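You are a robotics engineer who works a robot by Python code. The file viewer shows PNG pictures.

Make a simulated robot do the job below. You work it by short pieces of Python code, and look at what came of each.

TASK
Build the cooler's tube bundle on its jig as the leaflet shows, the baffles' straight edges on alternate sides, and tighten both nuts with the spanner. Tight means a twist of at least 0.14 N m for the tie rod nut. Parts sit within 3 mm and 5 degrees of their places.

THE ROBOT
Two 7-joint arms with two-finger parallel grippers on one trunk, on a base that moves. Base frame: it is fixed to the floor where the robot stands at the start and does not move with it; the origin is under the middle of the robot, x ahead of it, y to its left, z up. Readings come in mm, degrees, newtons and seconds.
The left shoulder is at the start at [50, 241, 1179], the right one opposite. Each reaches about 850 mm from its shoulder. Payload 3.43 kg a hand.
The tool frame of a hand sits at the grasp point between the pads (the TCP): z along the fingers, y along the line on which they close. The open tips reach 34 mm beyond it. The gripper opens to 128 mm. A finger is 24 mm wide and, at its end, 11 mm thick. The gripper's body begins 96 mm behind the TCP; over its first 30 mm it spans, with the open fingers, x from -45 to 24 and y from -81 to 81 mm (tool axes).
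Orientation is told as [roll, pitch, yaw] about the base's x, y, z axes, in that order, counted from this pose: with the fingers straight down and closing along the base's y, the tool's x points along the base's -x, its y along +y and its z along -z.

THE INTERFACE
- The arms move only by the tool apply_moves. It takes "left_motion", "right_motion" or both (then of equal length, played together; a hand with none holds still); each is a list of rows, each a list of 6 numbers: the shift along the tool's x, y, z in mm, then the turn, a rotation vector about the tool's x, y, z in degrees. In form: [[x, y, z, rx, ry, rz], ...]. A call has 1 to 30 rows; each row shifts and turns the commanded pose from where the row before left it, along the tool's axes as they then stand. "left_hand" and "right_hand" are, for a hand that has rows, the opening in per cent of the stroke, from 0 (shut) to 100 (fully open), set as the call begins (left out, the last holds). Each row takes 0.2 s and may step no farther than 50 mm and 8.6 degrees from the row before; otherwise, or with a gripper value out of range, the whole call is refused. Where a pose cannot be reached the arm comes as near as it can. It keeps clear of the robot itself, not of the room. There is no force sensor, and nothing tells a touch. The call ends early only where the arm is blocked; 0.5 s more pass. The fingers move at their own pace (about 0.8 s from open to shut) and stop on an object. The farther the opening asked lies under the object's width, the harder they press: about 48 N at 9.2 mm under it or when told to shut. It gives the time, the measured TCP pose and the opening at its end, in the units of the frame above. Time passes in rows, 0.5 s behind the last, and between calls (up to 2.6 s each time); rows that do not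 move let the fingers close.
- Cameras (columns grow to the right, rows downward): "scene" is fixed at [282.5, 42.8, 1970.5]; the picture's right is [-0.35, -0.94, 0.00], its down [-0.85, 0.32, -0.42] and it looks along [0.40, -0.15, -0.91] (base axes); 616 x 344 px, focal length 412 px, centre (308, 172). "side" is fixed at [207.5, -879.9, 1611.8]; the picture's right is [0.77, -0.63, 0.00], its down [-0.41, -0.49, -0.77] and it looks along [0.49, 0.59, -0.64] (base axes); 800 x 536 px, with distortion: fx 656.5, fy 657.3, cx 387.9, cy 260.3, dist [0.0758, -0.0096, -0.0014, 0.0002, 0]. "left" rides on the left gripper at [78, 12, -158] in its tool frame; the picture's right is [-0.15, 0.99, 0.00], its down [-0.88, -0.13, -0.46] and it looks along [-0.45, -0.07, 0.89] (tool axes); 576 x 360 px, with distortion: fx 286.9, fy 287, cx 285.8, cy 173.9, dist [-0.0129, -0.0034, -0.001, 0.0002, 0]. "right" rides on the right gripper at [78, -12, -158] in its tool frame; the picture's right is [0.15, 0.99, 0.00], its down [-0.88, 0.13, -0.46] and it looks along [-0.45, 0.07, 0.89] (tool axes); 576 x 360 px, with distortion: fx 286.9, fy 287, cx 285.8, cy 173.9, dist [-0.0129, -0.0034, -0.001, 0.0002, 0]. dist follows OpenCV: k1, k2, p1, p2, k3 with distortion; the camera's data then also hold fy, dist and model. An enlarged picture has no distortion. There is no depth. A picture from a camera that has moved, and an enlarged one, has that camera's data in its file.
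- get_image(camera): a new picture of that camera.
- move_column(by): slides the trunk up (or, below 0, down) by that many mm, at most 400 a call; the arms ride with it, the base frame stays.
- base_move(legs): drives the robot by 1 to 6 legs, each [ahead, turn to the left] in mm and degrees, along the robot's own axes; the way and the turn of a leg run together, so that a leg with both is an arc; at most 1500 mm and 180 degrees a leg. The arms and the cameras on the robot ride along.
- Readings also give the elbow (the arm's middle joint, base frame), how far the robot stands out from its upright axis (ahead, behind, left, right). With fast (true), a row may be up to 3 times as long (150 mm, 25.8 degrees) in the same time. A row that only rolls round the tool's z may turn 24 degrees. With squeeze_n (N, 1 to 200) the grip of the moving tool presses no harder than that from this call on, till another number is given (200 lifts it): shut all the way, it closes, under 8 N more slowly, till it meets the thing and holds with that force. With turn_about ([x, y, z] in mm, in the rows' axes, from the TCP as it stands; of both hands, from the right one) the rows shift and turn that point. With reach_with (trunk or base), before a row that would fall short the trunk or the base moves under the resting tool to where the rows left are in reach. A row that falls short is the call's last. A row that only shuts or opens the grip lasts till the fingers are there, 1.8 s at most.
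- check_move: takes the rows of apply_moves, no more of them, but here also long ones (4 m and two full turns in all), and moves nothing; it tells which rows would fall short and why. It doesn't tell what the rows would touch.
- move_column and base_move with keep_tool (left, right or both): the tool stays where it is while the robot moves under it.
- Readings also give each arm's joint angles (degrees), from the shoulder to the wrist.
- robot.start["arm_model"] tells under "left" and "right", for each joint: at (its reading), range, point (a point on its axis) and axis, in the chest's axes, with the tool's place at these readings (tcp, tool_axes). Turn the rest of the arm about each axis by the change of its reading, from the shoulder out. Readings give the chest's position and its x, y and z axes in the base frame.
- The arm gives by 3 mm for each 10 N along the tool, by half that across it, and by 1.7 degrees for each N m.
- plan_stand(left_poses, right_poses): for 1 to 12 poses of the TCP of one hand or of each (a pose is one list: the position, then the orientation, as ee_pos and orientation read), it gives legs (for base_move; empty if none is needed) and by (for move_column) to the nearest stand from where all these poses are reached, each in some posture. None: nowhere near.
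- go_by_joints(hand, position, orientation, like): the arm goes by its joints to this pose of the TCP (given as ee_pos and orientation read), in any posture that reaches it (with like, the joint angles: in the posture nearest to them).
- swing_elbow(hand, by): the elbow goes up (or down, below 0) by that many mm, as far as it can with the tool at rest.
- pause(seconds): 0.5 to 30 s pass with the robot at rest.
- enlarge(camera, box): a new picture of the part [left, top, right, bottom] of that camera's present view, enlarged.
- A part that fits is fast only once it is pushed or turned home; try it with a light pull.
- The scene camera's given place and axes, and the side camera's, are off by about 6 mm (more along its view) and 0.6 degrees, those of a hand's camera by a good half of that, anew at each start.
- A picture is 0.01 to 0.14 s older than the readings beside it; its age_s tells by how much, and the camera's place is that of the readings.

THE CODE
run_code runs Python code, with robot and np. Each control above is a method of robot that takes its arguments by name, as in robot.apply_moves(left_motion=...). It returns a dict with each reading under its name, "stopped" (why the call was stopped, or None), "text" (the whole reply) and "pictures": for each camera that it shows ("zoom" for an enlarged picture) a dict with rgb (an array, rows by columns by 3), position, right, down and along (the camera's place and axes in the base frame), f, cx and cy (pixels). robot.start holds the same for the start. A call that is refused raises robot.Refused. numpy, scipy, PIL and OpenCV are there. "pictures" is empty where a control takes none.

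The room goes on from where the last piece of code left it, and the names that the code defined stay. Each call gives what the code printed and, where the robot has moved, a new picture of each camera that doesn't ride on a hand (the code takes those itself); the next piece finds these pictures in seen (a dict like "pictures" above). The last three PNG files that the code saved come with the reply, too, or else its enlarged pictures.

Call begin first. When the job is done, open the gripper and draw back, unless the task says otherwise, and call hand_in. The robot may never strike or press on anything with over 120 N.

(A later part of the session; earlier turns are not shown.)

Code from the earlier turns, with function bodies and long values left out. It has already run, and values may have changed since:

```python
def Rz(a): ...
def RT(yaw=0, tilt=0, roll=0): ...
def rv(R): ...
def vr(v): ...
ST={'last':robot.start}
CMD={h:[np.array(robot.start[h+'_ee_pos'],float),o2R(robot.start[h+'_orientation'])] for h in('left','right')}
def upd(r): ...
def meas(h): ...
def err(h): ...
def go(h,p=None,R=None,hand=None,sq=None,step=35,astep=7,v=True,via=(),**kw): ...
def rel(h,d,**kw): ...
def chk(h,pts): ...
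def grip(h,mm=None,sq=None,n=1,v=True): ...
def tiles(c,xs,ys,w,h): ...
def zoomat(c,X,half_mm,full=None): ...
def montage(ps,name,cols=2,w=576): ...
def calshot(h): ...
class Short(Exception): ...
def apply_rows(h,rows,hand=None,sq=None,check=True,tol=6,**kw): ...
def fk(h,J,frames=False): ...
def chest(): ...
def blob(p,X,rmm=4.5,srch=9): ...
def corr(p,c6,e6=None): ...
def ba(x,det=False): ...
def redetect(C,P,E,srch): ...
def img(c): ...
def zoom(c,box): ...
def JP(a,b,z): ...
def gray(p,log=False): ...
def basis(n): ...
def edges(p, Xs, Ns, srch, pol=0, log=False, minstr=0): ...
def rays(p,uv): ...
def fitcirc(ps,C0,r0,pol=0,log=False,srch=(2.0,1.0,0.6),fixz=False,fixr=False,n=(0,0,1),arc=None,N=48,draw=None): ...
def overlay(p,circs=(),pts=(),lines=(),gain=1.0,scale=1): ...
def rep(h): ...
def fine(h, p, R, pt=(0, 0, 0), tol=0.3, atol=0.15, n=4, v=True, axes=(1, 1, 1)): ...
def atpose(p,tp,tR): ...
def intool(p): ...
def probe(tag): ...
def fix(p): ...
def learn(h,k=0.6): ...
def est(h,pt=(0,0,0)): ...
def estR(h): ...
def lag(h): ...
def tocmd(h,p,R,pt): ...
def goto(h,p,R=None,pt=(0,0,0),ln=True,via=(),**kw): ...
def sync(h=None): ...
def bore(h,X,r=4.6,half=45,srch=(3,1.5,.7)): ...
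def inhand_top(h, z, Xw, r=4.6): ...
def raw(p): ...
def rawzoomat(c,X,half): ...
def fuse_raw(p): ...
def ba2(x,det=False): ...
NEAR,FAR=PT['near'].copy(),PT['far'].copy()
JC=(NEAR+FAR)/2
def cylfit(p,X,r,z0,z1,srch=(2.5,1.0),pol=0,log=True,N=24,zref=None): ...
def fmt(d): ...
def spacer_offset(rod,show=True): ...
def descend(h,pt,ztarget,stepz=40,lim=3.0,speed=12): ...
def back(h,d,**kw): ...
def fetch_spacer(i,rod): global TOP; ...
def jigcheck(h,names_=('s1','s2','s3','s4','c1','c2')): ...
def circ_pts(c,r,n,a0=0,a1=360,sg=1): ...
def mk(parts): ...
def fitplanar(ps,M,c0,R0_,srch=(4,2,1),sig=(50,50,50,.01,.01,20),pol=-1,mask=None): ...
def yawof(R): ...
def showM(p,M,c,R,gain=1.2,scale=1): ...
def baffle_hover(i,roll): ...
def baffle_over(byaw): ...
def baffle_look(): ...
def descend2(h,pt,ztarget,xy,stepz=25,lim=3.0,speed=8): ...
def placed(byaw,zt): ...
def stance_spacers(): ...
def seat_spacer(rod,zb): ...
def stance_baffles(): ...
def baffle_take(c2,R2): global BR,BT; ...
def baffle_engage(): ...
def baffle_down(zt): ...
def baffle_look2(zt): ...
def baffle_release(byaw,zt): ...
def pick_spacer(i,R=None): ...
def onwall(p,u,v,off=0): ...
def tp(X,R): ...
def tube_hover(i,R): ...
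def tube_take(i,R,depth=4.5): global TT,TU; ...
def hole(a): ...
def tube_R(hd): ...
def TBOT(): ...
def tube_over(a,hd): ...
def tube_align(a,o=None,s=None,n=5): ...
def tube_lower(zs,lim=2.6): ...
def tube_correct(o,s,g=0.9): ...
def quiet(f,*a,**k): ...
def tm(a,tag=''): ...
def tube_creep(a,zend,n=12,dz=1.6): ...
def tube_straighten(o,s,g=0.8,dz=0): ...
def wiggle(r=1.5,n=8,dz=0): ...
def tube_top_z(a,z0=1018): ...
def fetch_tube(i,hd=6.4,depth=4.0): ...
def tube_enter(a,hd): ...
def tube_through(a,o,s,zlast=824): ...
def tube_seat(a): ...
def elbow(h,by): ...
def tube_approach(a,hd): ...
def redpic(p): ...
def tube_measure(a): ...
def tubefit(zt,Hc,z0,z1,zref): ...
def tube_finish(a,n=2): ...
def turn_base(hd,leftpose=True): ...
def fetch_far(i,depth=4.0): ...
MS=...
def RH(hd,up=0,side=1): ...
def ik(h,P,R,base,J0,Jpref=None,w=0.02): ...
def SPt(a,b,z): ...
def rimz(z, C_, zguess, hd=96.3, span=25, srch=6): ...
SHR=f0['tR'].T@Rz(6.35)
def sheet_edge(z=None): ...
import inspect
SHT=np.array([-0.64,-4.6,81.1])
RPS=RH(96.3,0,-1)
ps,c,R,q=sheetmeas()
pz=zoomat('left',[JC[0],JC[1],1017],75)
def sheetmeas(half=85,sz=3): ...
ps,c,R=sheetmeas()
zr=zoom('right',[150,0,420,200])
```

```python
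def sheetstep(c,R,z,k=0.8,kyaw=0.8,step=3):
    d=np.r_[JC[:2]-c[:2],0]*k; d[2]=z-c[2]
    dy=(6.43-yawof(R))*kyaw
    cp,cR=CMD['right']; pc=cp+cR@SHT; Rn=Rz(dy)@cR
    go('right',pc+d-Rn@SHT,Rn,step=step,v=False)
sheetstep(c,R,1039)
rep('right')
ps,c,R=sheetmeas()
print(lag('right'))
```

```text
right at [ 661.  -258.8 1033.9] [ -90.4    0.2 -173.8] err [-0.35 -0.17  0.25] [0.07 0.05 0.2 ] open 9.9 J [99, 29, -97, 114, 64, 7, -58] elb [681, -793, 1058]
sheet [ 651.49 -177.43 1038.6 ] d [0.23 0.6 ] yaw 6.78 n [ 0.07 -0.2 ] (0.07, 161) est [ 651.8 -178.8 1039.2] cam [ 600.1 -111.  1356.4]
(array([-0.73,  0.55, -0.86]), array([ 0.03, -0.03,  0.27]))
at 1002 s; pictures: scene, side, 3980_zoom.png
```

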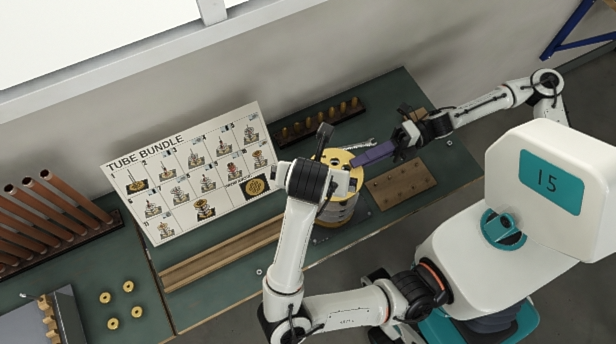

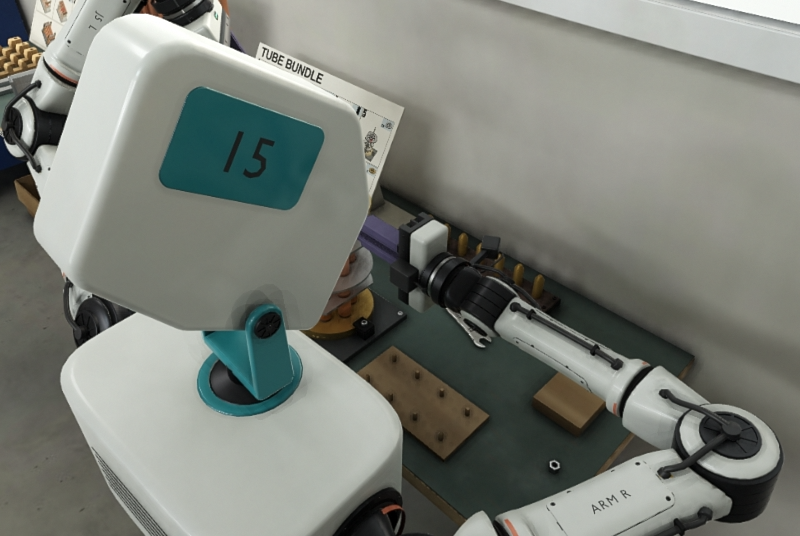

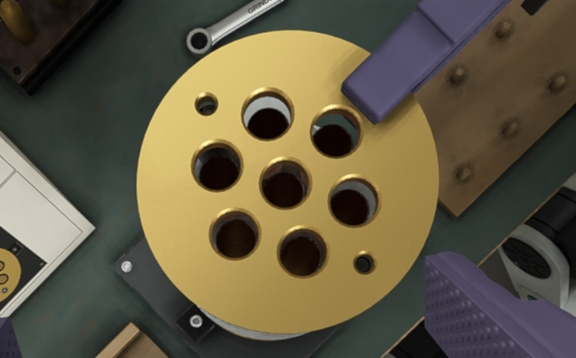

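```python
sheetstep(c,R,1035.5,k=0.7,kyaw=0.7,step=2)
ps,c,R=sheetmeas(); print(lag('right'))
if np.linalg.norm(c[:2]-JC[:2])<1.0:
    sheetstep(c,R,1030,k=0.5,kyaw=0.5,step=1.5)
    ps,c,R=sheetmeas(); print(lag('right'))
zr=zoom('right',[220,20,400,180])
montage([ps[0],zr],'a.png',1,900)
```

```text
sheet [ 651.74 -177.24 1034.21] d [0.48 0.8 ] yaw 6.45 n [ 0.26 -0.06] (0.08, 166) est [ 651.6 -179.2 1036.1] cam [ 600.1 -110.8 1356.4]
(array([ 0.68,  0.91, -0.21]), array([-0.03,  0.14,  0.07]))
sheet [ 651.26 -177.8  1031.27] d [0.   0.23] yaw 6.42 n [ 0.17 -0.06] (0.07, 168) est [ 651.4 -179.6 1031.9] cam [ 600.2 -110.9 1356.4]
(array([0.29, 1.21, 0.14]), array([-0.05,  0.16,  0.07]))
at 1005 s; pictures: scene, side, a.png
```

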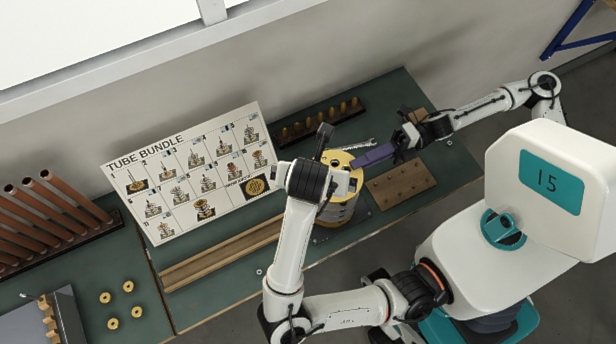

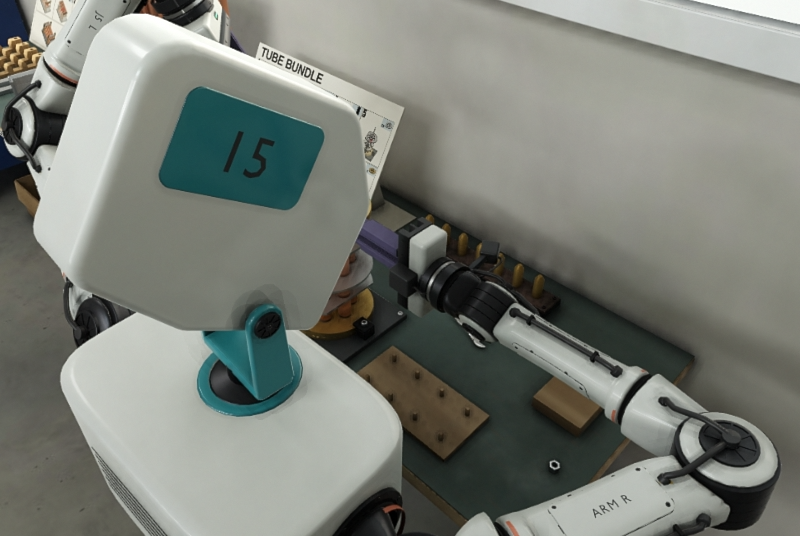

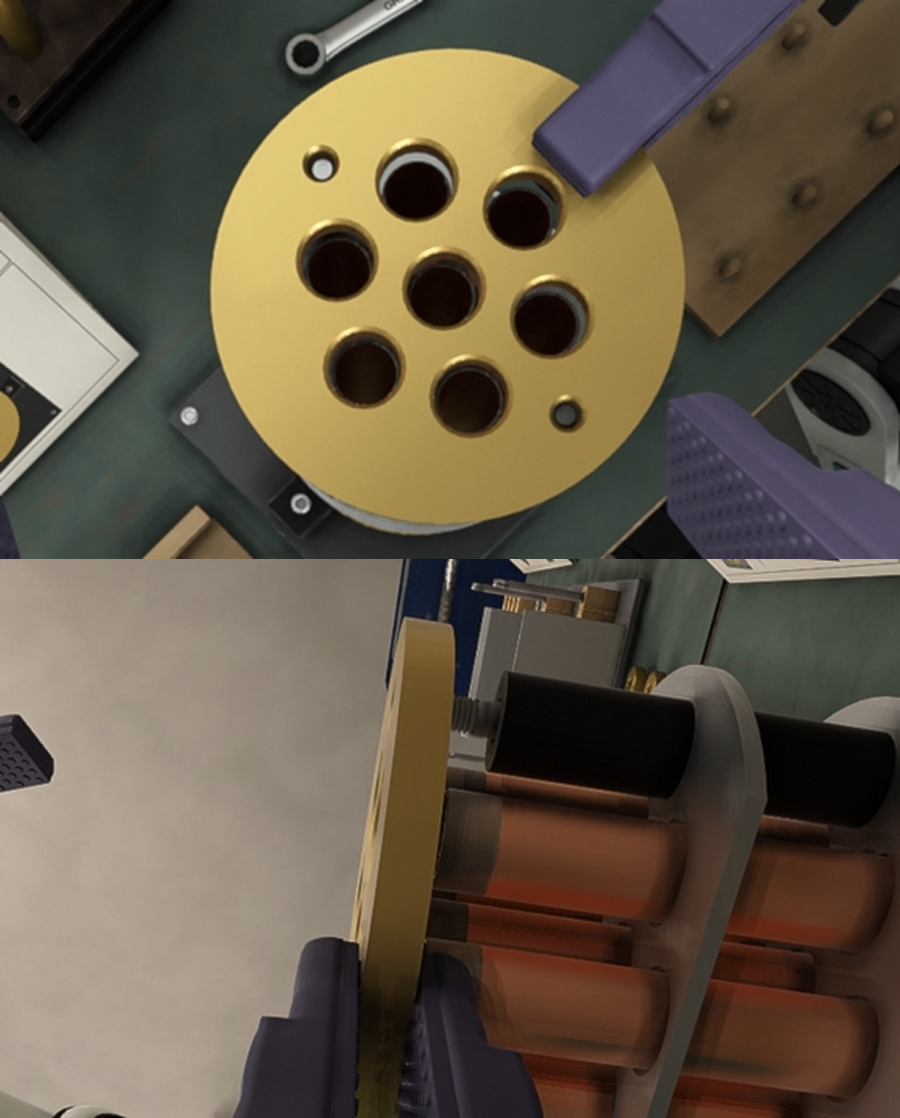

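```python
for zt in (1027,1023,1019.5):
    sheetstep(c,R,zt,k=0.3,kyaw=0.3,step=1.5)
    ps,c,R=sheetmeas(); L=lag('right'); print(L)
    if c[2]-zt>2.0 or np.abs(np.degrees(R[:2,2])).max()>1.2 or abs(L[0][2])>2: print('halt'); break
zr=zoom('right',[220,20,400,180])
montage([ps[0],zr],'a.png',1,900)
```

```text
sheet [ 651.07 -177.66 1026.85] d [-0.18  0.38] yaw 6.39 n [ 0.1  -0.05] (0.1, 179) est [ 651.4 -179.7 1027.7] cam [ 600.1 -110.9 1356.4]
(array([-0.56,  1.63, -0.79]), array([0.02, 0.17, 0.07]))
sheet [ 650.87 -178.76 1023.81] d [-0.38 -0.72] yaw 6.32 n [-0.03  0.04] (0.1, 188) est [ 651.5 -179.8 1023.8] cam [ 600.2 -110.7 1356.3]
(array([0.84, 0.61, 1.27]), array([0.06, 0.1 , 0.04]))
sheet [ 651.42 -178.13 1019.34] d [ 0.16 -0.1 ] yaw 6.41 n [-0.25  0.15] (0.12, 198) est [ 651.6 -179.6 1019.5] cam [ 600.1 -110.9 1356.4]
(array([ 0.62,  0.95, -0.33]), array([-0.03,  0.11,  0.05]))
at 1009 s; pictures: scene, side, a.png
```

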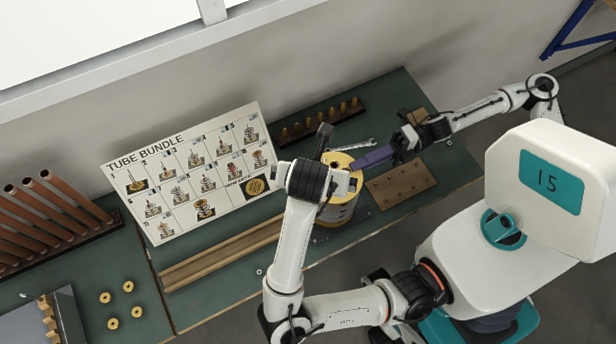

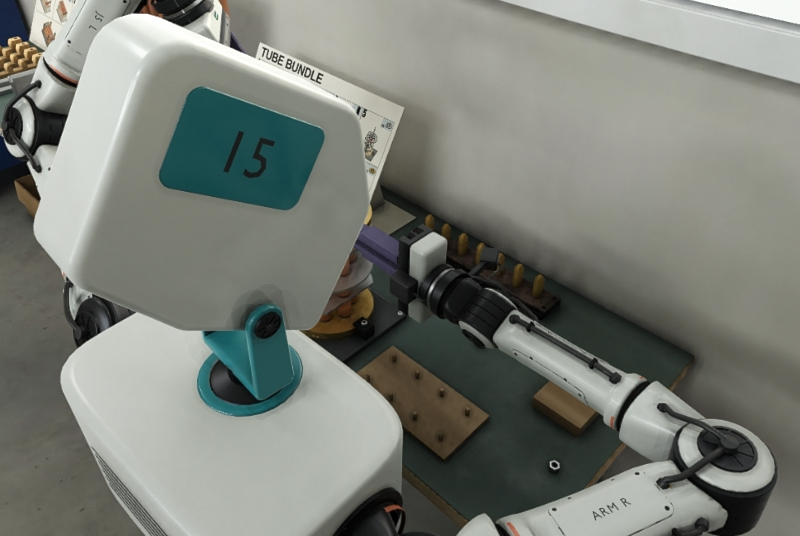

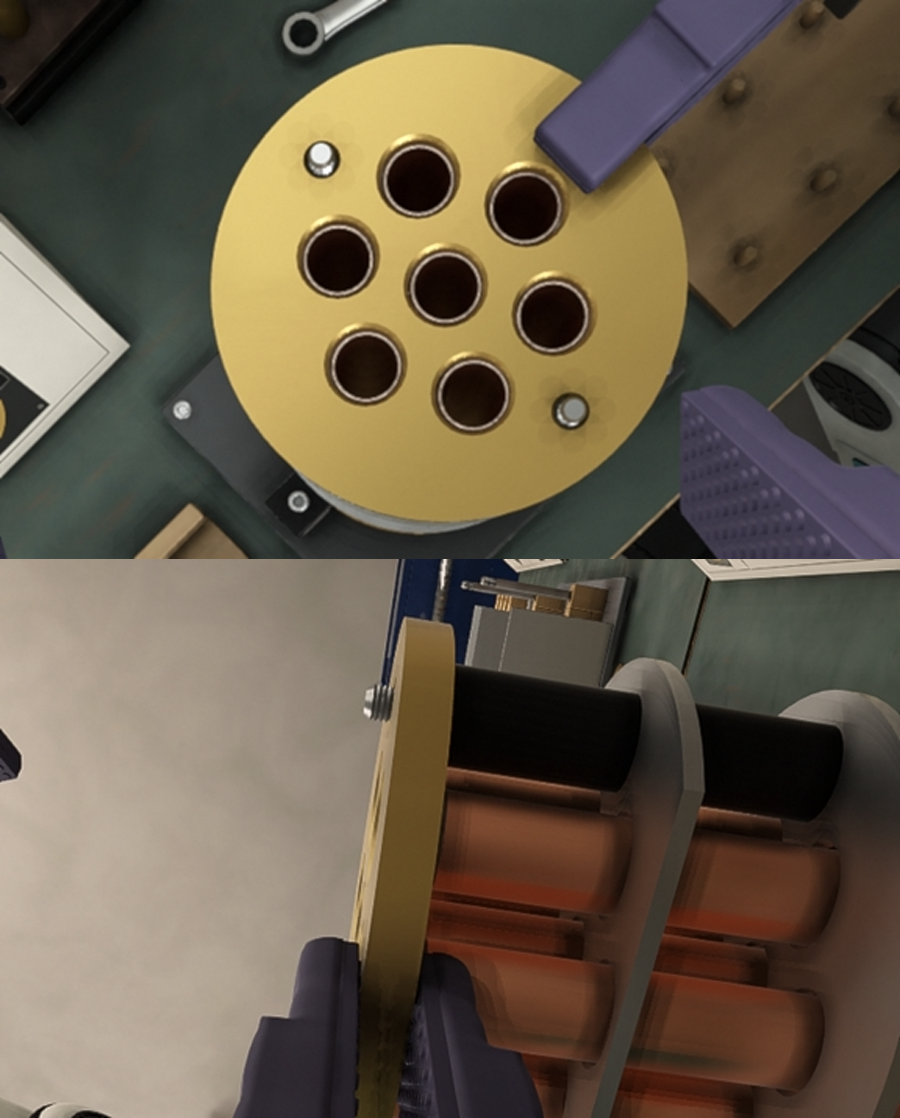

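```python
rel('right',[0,0,-3.0],step=1,v=False)
ps,c,R=sheetmeas(); print(lag('right'))
rel('right',[0,0,-1.5],step=.75,v=False)
ps,c,R=sheetmeas(); print(lag('right'))
zr=zoom('right',[220,20,400,180])
montage([ps[0],zr],'a.png',1,900)
```

```text
sheet [ 651.26 -178.79 1016.58] d [ 0.01 -0.76] yaw 6.43 n [-0.19 -0.18] (0.15, 212) est [ 651.6 -179.6 1016.5] cam [ 600.  -111.5 1356.1]
(array([0.35, 0.48, 0.11]), array([0.46, 0.17, 0.06]))
sheet [ 651.37 -178.79 1016.67] d [ 0.11 -0.76] yaw 6.45 n [-0.15 -0.36] (0.13, 205) est [ 651.6 -179.6 1015. ] cam [ 600.  -111.6 1356.2]
(array([0.06, 0.65, 2.09]), array([0.69, 0.21, 0.06]))
at 1011 s; pictures: scene, side, a.png
```

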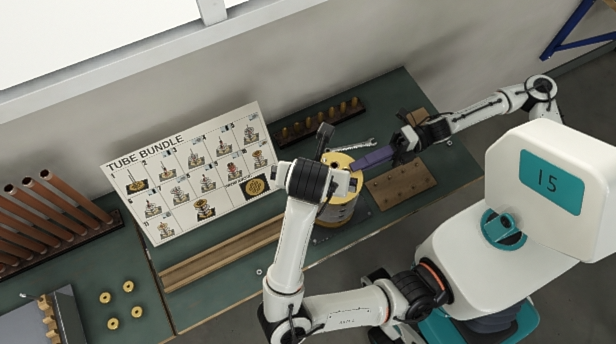

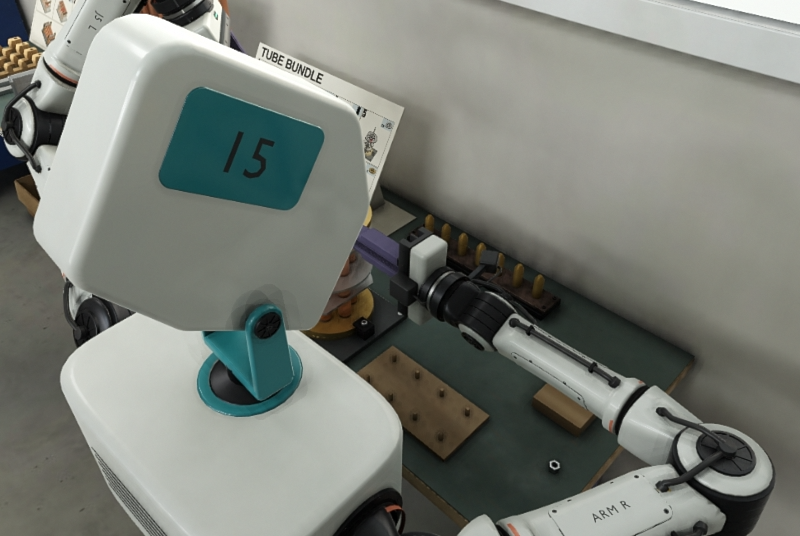

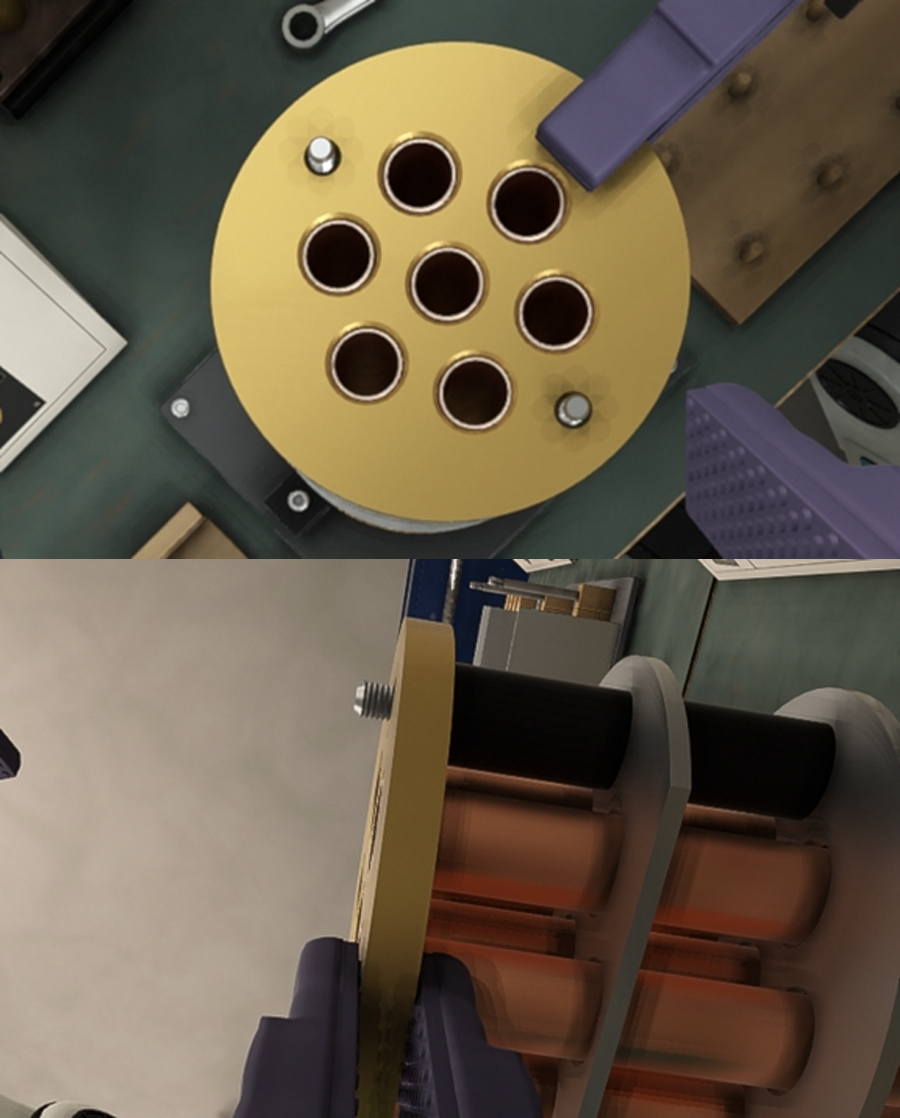

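```python
grip('right',30,n=4)
print(lag('right')); rep('right')
zr=zoom('right',[220,20,400,180])
pz=zoomat('left',[JC[0],JC[1],1017],85)
montage([pz,zr],'a.png',1,900)
```

```text
right opening 30.0
(array([ 0.7 ,  0.57, -0.45]), array([ 0.08, -0.02,  0.16]))
right at [ 661.4 -259.  1009.9] [ -90.3    0.1 -174.2] err [0.57 0.44 0.5 ] [-0.04  0.14  0.  ] open 30.0 J [93, 29, -95, 114, 62, 6, -62] elb [685, -793, 1032]
at 1013 s; pictures: scene, side, a.png
```

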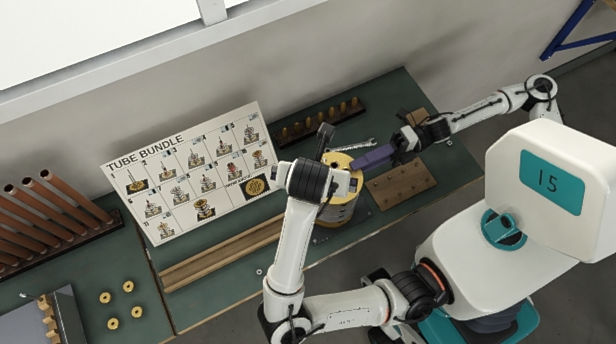

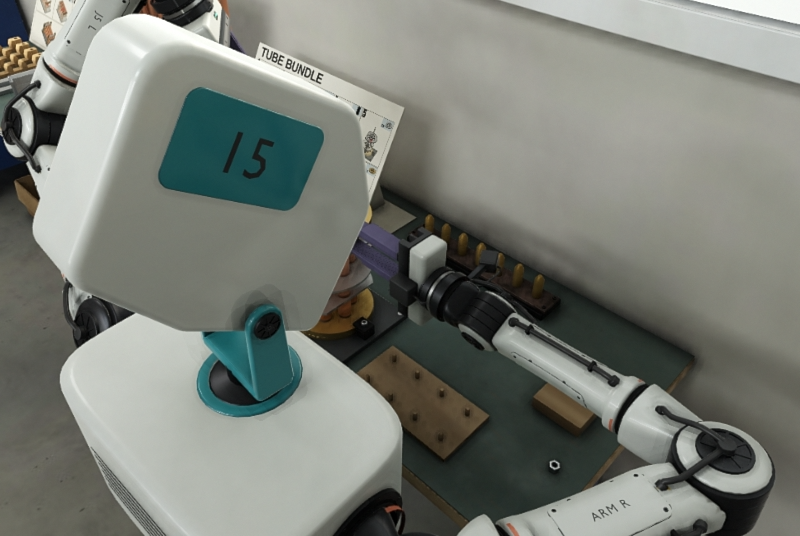

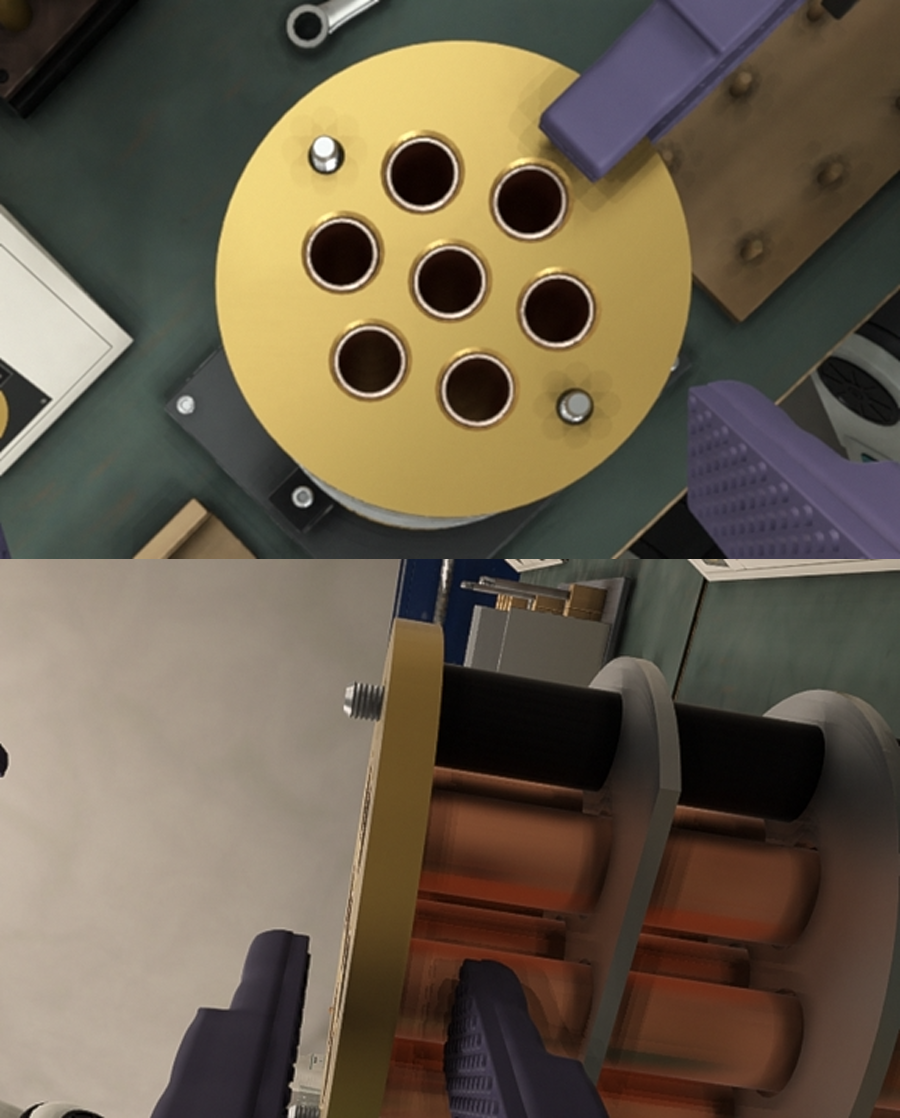

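```python
back('right',45,step=10)
goto('right',JP(-30,-125,1022),RH(96.3,0,-1),hand=100,step=15)
rep('right')
za=zoomat('right',[FAR[0],FAR[1],1021],14); zb=zoomat('right',[NEAR[0],NEAR[1],1021],14); zc=img('right')
pz=zoomat('left',[JC[0],JC[1],1017],85)
c,R,q=fitplanar([pz],MS,[JC[0],JC[1],1016.5],Rz(6.4),srch=(3,2,1),sig=(50,50,3,2,2,20)); print(c,yawof(R),np.degrees(R[:2,2]),q)
montage([za,zb,zc,pz],'a.png',2,700)
```

```text
right at [ 635.2 -304.3 1022.1] [ -90.1    0.  -173.7] err [-0.72  0.53  0.74] [ 0.02  0.11 -0.09] open 128.1 J [95, 38, -95, 125, 61, 4, -59] elb [660, -840, 1039]
[ 651.35 -178.44 1016.89] 6.438168613345001 [-0.23  0.3 ] (0.12, 213)
at 1016 s; pictures: scene, side, a.png
```

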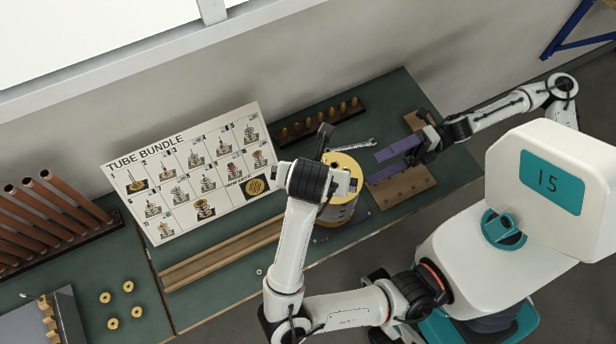

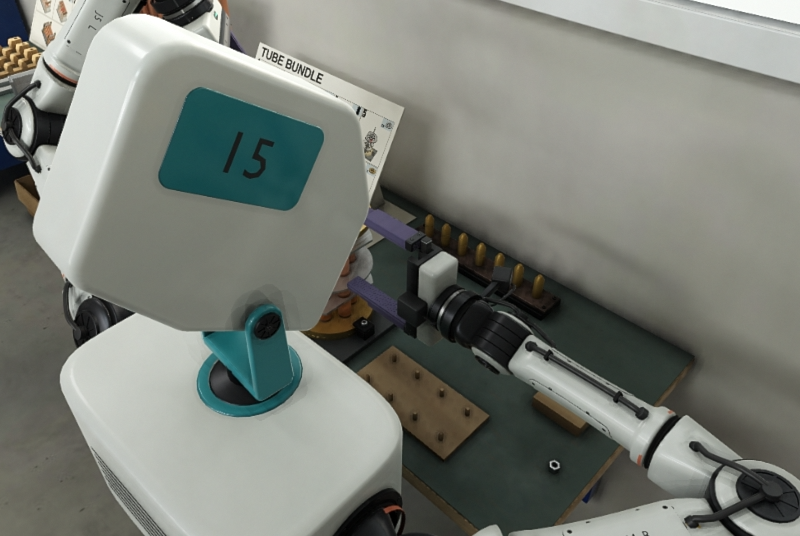

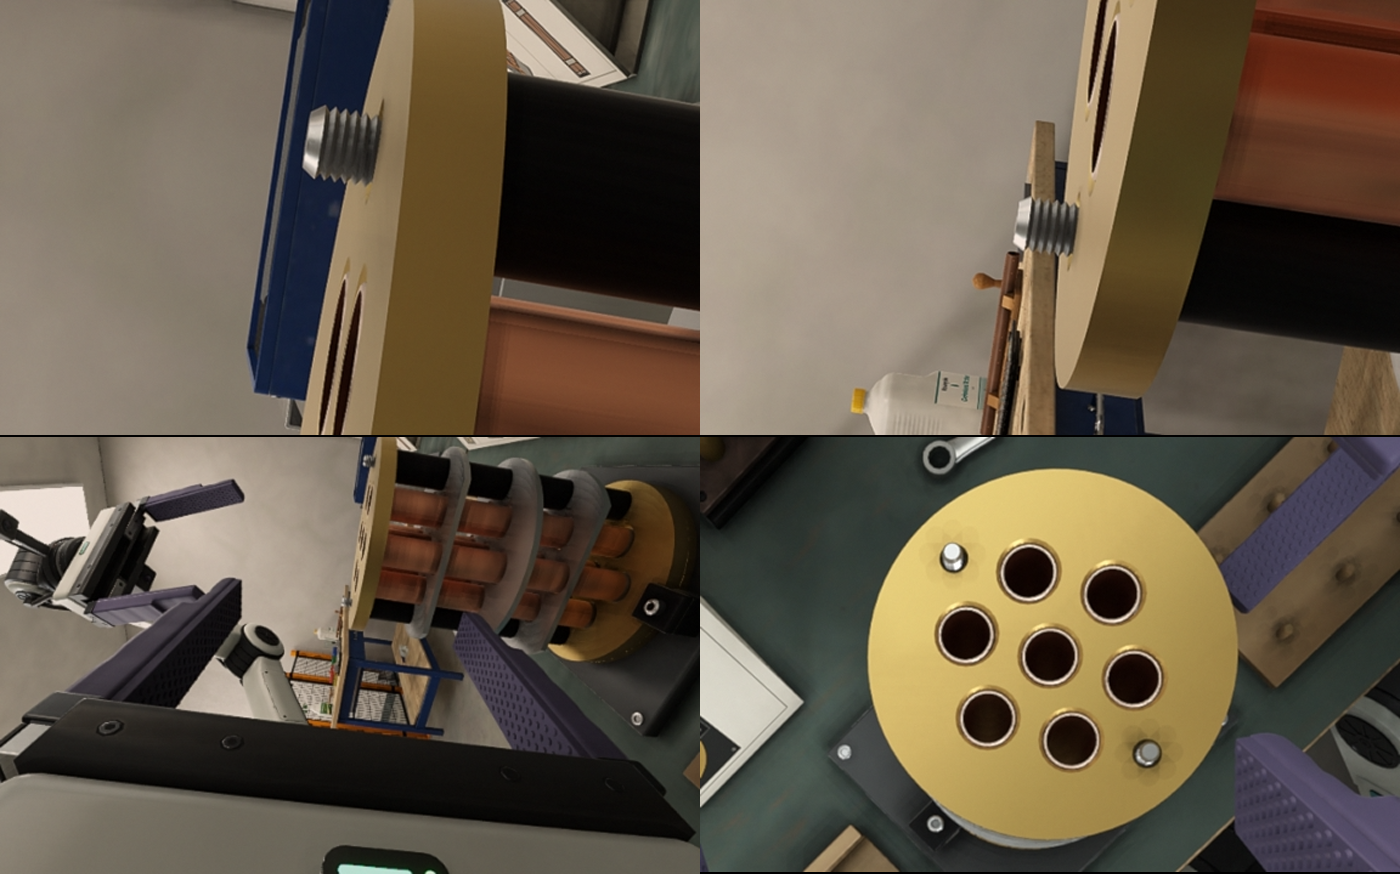

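```python
T={'nutA':('right',[714,-620,838]),'FAR r':('right',[705,-172,1056]),'NEAR r':('right',[597,-184,1056]),'span r':('right',[816,-317,834]),'hi r':('right',[650,-178,1110]),
   'nutB':('left',[538,82,838]),'FAR l':('left',[705,-172,1056]),'NEAR l':('left',[597,-184,1056])}
for bs in [(303,-467.5,7.8),(303,-350,7.8),(250,-200,7.8)]:
  for cz in (1100,1160,1225):
    print(bs,cz)
    for k,(h,P) in T.items():
        J0=np.array(ST[h+'_joint angles'],float); J0=np.array([100,50,-80,90,-50,90,0.])
        best=None
        for yaw in (0,90,180,270):
            J,e,m,el=ik(h,P,RT(yaw,0,0),(*bs,cz),J0)
            if best is None or abs(J[6])<abs(best[0][6]): best=(J,e,m,el,yaw)
        J,e,m,el,yaw=best
        print('  ',k,J.round(0),round(e,1),round(m),el.round(0),yaw)
```

```text
(303, -467.5, 7.8) 1100
   nutA [  95.   52. -101.  120.  -91.   82.  -15.] 0.0 24 [ 620. -903. 1115.] 270
   FAR r [117. -23. -90.  46. -65.  88. -11.] 43.3 0 [ 612. -528. 1225.] 270
   NEAR r [125. -23. -90.  61. -56.  86.   2.] 28.1 0 [ 593. -531. 1258.] 270
   span r [ 89. -11. -96.  46. -86.  85. -25.] 0.0 12 [ 672. -580. 1094.] 270
   hi r [127. -23. -90.  49. -55.  90.  -7.] 39.8 0 [ 586. -532. 1268.] 270
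   nutB [ 59. 102. -69. 112. -88.  79.   3.] 0.0 32 [ 243.   78. 1130.] 180
   FAR l [ 133.   45. -113.   97.  -60.   96.   40.] 0.0 19 [ 466.    6. 1252.] 180
   NEAR l [ 139.   57. -108.  120.  -55.   99.  -36.] 0.0 16 [ 409.   43. 1235.] 90
(303, -467.5, 7.8) 1160
   nutA [  83.   52.  -99.  118. -101.   80.  -15.] 0.0 26 [ 621. -900. 1132.] 270
   FAR r [109. -23. -90.  49. -73.  85.  -9.] 37.9 0 [ 626. -526. 1250.] 270
   NEAR r [115. -23. -90.  66. -65.  84.   7.] 25.7 0 [ 615. -527. 1278.] 270
   span r [ 81. -13. -94.  42. -94.  82. -27.] 0.0 10 [ 665. -574. 1112.] 270
   hi r [120. -23. -90.  54. -62.  88.  -4.] 33.2 0 [ 606. -529. 1297.] 270
   nutB [ 52.  99. -73. 110. -92.  69.   4.] 0.0 34 [ 258.   82. 1183.] 180
   FAR l [ 124.   48. -110.  103.  -67.   91.   43.] 0.0 24 [ 475.   21. 1277.] 180
   NEAR l [ 130.   61. -107.  127.  -64.   94.  -34.] 0.0 17 [ 416.   55. 1264.] 90
(303, -467.5, 7.8) 1225
   nutA [  71.   50.  -97.  113. -110.   76.  -16.] 0.0 31 [ 617. -893. 1154.] 270
   FAR r [100. -23. -90.  52. -81.  83.  -7.] 34.6 0 [ 637. -524. 1271.] 270
   NEAR r [103. -23. -90.  69. -77.  83.  10.] 24.9 0 [ 634. -525. 1288.] 270
   span r [  73.  -17.  -92.   33. -101.   78.  -32.] 0.0 6 [ 646. -556. 1138.] 270
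   hi r [110. -23. -90.  58. -71.  85.  -1.] 29.1 0 [ 625. -526. 1320.] 270
   nutB [ 38.  94. -70. 105. -96.  59.   5.] 0.0 39 [ 282.   86. 1231.] 180
   FAR l [ 113.   51. -106.  107.  -76.   87.  -44.] 0.0 28 [ 484.   31. 1301.] 90
   NEAR l [ 117.   63. -105.  131.  -75.   89.  -31.] 0.0 13 [ 425.   63. 1292.] 90
(303, -350, 7.8) 1100
   nutA [ 91.  74. -97. 122. -93.  85. -34.] 0.0 22 [ 530. -857. 1100.] 270
   FAR r [ 124.  -13. -100.   57.  -53.   94.  -13.] 0.0 10 [ 620. -459. 1261.] 270
   NEAR r [130.  -9. -95.  81. -49.  87.   5.] 0.0 14 [ 606. -485. 1296.] 270
   span r [  94.   13. -101.   76.  -84.   81.  -20.] 0.0 34 [ 695. -589. 1116.] 270
   hi r [134. -12. -99.  63. -44.  95.  -9.] 0.0 11 [ 590. -470. 1305.] 270
   nutB [ 52.  97. -60. 131. -92.  81.  27.] 0.0 13 [ 266.  201. 1122.] 180
   FAR l [ 131.   30. -108.   97.  -55.   91.  -36.] 0.0 24 [ 515.   60. 1278.] 90
   NEAR l [ 135.   38. -100.  118.  -50.   90.  -20.] 0.0 25 [ 479.   92. 1280.] 90
(303, -350, 7.8) 1160
   nutA [  76.   72.  -92.  120. -101.   79.  -34.] 0.0 24 [ 534. -854. 1133.] 270
   FAR r [116. -11. -99.  65. -61.  89.  -8.] 0.0 12 [ 643. -466. 1288.] 270
   NEAR r [122.  -9. -95.  87. -58.  83.  10.] 0.0 14 [ 632. -481. 1319.] 270
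   span r [ 85.  12. -99.  73. -92.  79. -20.] 0.0 35 [ 694. -585. 1130.] 270
   hi r [127. -10. -98.  72. -51.  89.  -3.] 0.0 13 [ 617. -477. 1338.] 270
   nutB [  44.   94.  -64.  129. -101.   72.   29.] 0.0 15 [ 280.  204. 1170.] 180
   FAR l [ 122.   32. -106.  103.  -63.   86.  -32.] 0.0 29 [ 532.   73. 1302.] 90
   NEAR l [ 127.   39. -101.  125.  -59.   85.  -16.] 0.0 19 [ 500.  100. 1310.] 90
(303, -350, 7.8) 1225
   nutA [  63.   69.  -88.  115. -109.   73.  -34.] 0.0 29 [ 539. -846. 1167.] 270
   FAR r [106. -10. -98.  69. -71.  86.  -4.] 0.0 13 [ 663. -469. 1307.] 270
   NEAR r [111.  -9. -96.  91. -69.  81.  15.] 0.0 14 [ 657. -476. 1331.] 270
   span r [ 76.  10. -97.  68. -99.  76. -23.] 0.0 33 [ 686. -577. 1147.] 270
   hi r [117.  -9. -97.  78. -61.  85.   2.] 0.0 14 [ 644. -478. 1363.] 270
   nutB [  31.   89.  -63.  123. -110.   65.   31.] 0.0 21 [ 299.  205. 1208.] 180
   FAR l [ 112.   33. -104.  107.  -73.   83.  -28.] 0.0 32 [ 548.   83. 1322.] 90
   NEAR l [ 116.   39. -102.  130.  -72.   81.  -11.] 0.0 14 [ 523.  105. 1332.] 90
(250, -200, 7.8) 1100
   nutA [ 86.  82. -90.  99. -91.  86.  25.] 0.0 29 [ 433. -726. 1095.] 180
   FAR r [ 127.   13. -107.   80.  -53.   90.  -21.] 0.0 25 [ 584. -447. 1281.] 270
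   NEAR r [ 132.   19. -100.  103.  -50.   86.   -3.] 0.0 29 [ 566. -483. 1298.] 270
   span r [  93.   32. -101.   78.  -85.   82.  -37.] 0.0 33 [ 622. -543. 1112.] 270
   hi r [ 137.   14. -105.   85.  -45.   93.  -16.] 0.0 22 [ 552. -461. 1318.] 270
   nutB [  94.   65. -100.  134.  -94.   84.  -28.] 0.0 10 [ 379.  335. 1106.] 90
   FAR l [ 126.    1. -106.   69.  -52.   91.  -35.] 0.0 24 [ 522.   66. 1277.] 90
   NEAR l [131.   8. -99.  94. -49.  86. -17.] 0.0 29 [ 497.   99. 1302.] 90
(250, -200, 7.8) 1160
   nutA [ 71.  81. -84.  97. -95.  78.  24.] 0.0 37 [ 439. -723. 1139.] 180
   FAR r [ 120.   15. -106.   86.  -61.   85.  -16.] 0.0 30 [ 605. -455. 1306.] 270
   NEAR r [ 124.   20. -101.  109.  -59.   82.    2.] 0.0 33 [ 591. -483. 1325.] 270
   span r [ 84.  32. -98.  76. -92.  78. -37.] 0.0 37 [ 622. -539. 1130.] 270
   hi r [ 129.   17. -104.   93.  -53.   87.  -11.] 0.0 28 [ 576. -469. 1348.] 270
   nutB [  79.   64.  -97.  132. -105.   81.  -28.] 0.0 12 [ 381.  333. 1128.] 90
   FAR l [ 118.    3. -104.   76.  -60.   86.  -30.] 0.0 26 [ 541.   80. 1302.] 90
   NEAR l [123.   8. -99. 100. -58.  81. -11.] 0.0 31 [ 522.  105. 1328.] 90
(250, -200, 7.8) 1225
   nutA [ 65.  77. -87.  92. -97.  68.  24.] 0.0 47 [ 453. -716. 1188.] 180
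   FAR r [ 110.   16. -104.   90.  -70.   82.  -12.] 0.0 33 [ 625. -460. 1325.] 270
   NEAR r [ 114.   20. -101.  113.  -70.   79.    7.] 0.0 31 [ 615. -480. 1344.] 270
   span r [ 75.  29. -95.  71. -98.  75. -39.] 0.0 40 [ 619. -528. 1153.] 270
   hi r [ 121.   18. -103.  100.  -62.   83.   -6.] 0.0 32 [ 602. -473. 1374.] 270
   nutB [  65.   61.  -95.  126. -116.   76.  -29.] 0.0 18 [ 381.  326. 1153.] 90
   FAR l [ 109.    4. -103.   80.  -69.   83.  -26.] 0.0 27 [ 559.   89. 1322.] 90
   NEAR l [ 113.    8. -100.  104.  -69.   78.   -6.] 0.0 31 [ 547.  108. 1345.] 90
at 1016 s; pictures: none, as the robot has not moved
```

```python
back('right',40)
r=robot.move_column(by=180); upd(r); sync(); print(r['stopped'],ST['chest position'])
goto('right',[680,-540,1130],RT(186,0,0))
rep('right'); rep('left')
```

```text
None [303.9, -468.6, 1198.0]
right at [ 682.1 -542.2 1131.7] [  -0.2   -0.3 -173.5] err [ 2.1 -2.2  1.7] [0.17 0.32 0.5 ] open 128.1 J [159, 18, -141, 112, -29, 66, 49] elb [516, -772, 1471]
left at [ 600.2 -105.  1361.2] [  0.   25.1 149.8] err [ 0.33 -1.66  0.88] [-0.01 -0.04 -0.04] open 128.0 J [151, 63, -91, 92, -54, 115, 7] elb [360, 52, 1337]
at 1024 s; pictures: scene, side
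```

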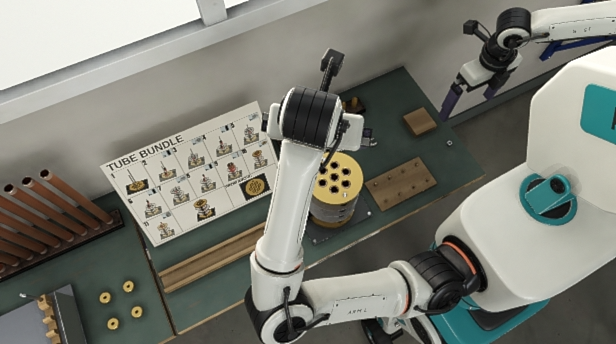

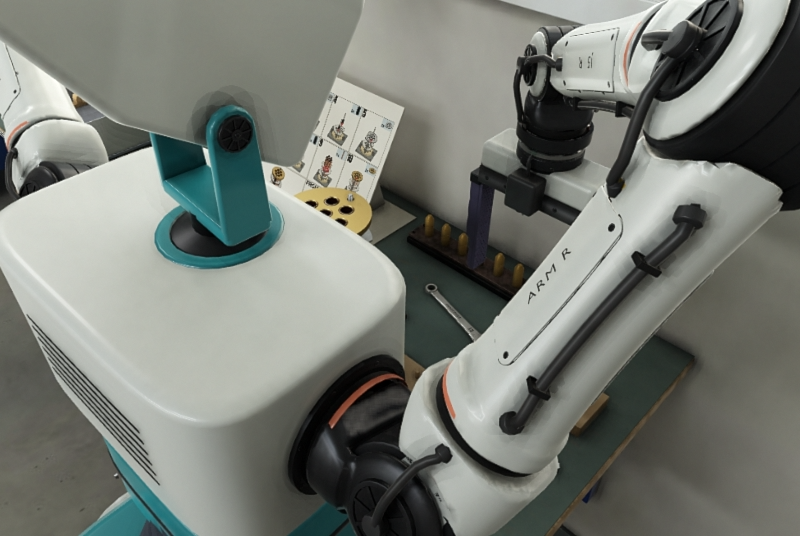

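```python
elbow('right',-150); rep('right')
def basepose(): 
    c=np.array(ST['chest position']); a=np.array(ST['chest axes'][0]); return c[0],c[1],np.degrees(np.arctan2(a[1],a[0])),c[2]
r=robot.base_move(legs=[[0,-30],[-300,0]]); upd(r); print(r['stopped'],basepose())
bx,by,hd,cz=basepose()
tg=np.array([250,-200]); d=tg-[bx,by]; a=np.degrees(np.arctan2(d[1],d[0])); print(a,np.linalg.norm(d))
```

```text
elbow [636.9, -837.9, 1324.1] None (array([ 1.41, -1.14,  0.92]), array([0.1 , 0.19, 0.06]))
right at [ 682.4 -542.4 1131.6] [  -0.3   -0.3 -173.6] err [ 2.4 -2.4  1.6] [0.27 0.33 0.4 ] open 128.1 J [118, 37, -90, 112, -62, 97, 78] elb [637, -838, 1324]
None (np.float64(24.3), np.float64(-354.9), np.float64(-22.48235534122707), np.float64(1200.0))
34.462169805572934 273.7416665398236
at 1029 s; pictures: scene, side
```

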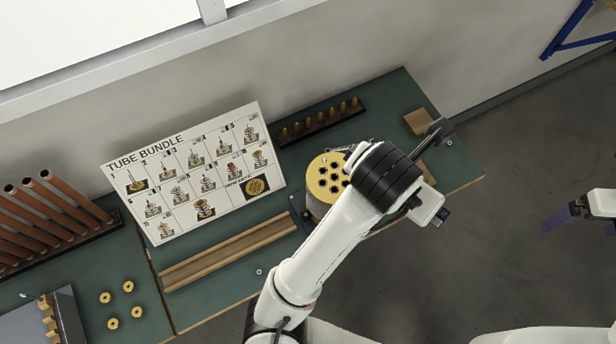

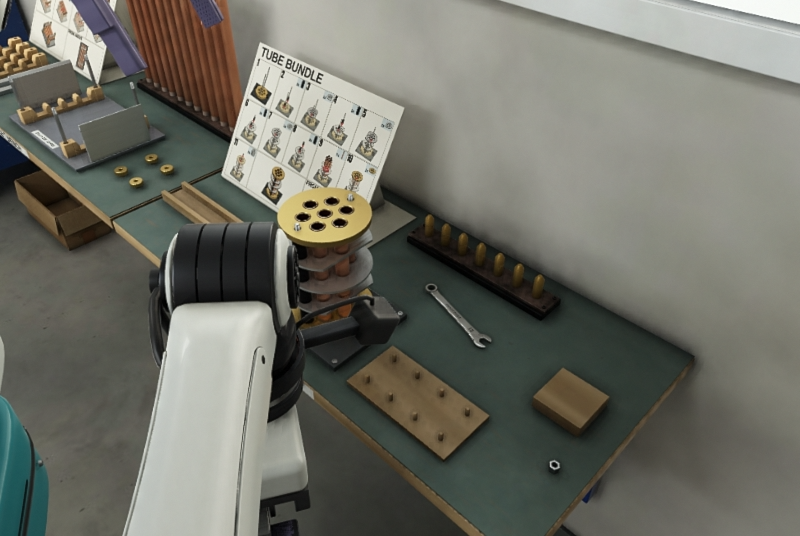

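```python
r=robot.base_move(legs=[[0,float(a-hd)],[float(np.linalg.norm(d)),0],[0,float(7-a)]]); upd(r); print(r['stopped'],basepose())
sync(); rep('right'); rep('left')
```

```text
None (np.float64(255.3), np.float64(-205.5), np.float64(4.640402638391349), np.float64(1199.6))
right at [ 629.7 -299.5 1131. ] [   0.    -0.3 -177.3] err [1.06 0.37 0.62] [-0.06  0.02 -0.03] open 128.1 J [118, 37, -90, 112, -62, 96, 78] elb [565, -589, 1322]
left at [ 570.   141.5 1359.7] [ -0.1  25.  146.6] err [-0.55 -1.25 -0.52] [ 0.06  0.03 -0.02] open 128.0 J [151, 63, -91, 92, -54, 115, 7] elb [342, 313, 1338]
at 1035 s; pictures: scene, side
```

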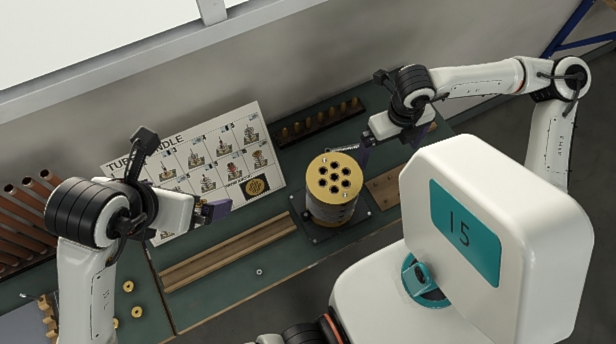

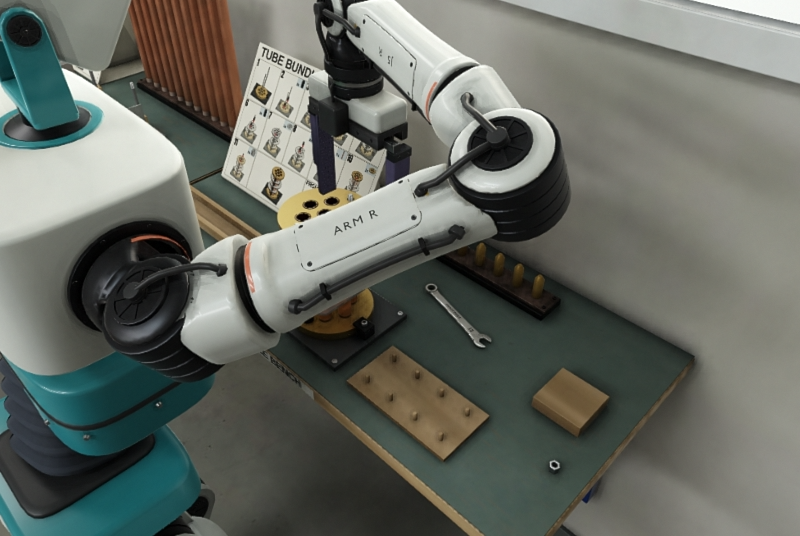

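```python
NA=np.array([713.5,-620,812.])
goto('right',[700,-620,880],RT(186,0,0),via=[([680,-560,1060],None)])
rep('right')
VA=[zoomat('right',NA,18)]
goto('right',[713.5,-620,875],RT(96,0,0),astep=8)
rep('right')
VA.append(zoomat('right',NA,18))
montage(VA+[img('right'),zoomat('side',NA,25)],'a.png',2,700)
```

```text
right at [ 699.7 -620.3  880. ] [  -0.1    0.1 -174. ] err [-0.3 -0.3  0. ] [ 0.11 -0.09  0.  ] open 128.1 J [89, 78, -104, 99, -93, 74, 21] elb [433, -731, 1195]
right at [ 712.7 -618.2  876.5] [ 0.  0. 96.] err [-0.81  1.36  1.67] [ 0.06 -0.05 -0.  ] open 128.1 J [84, 75, -100, 96, -93, 74, 110] elb [444, -726, 1197]
at 1043 s; pictures: scene, side, a.png
```

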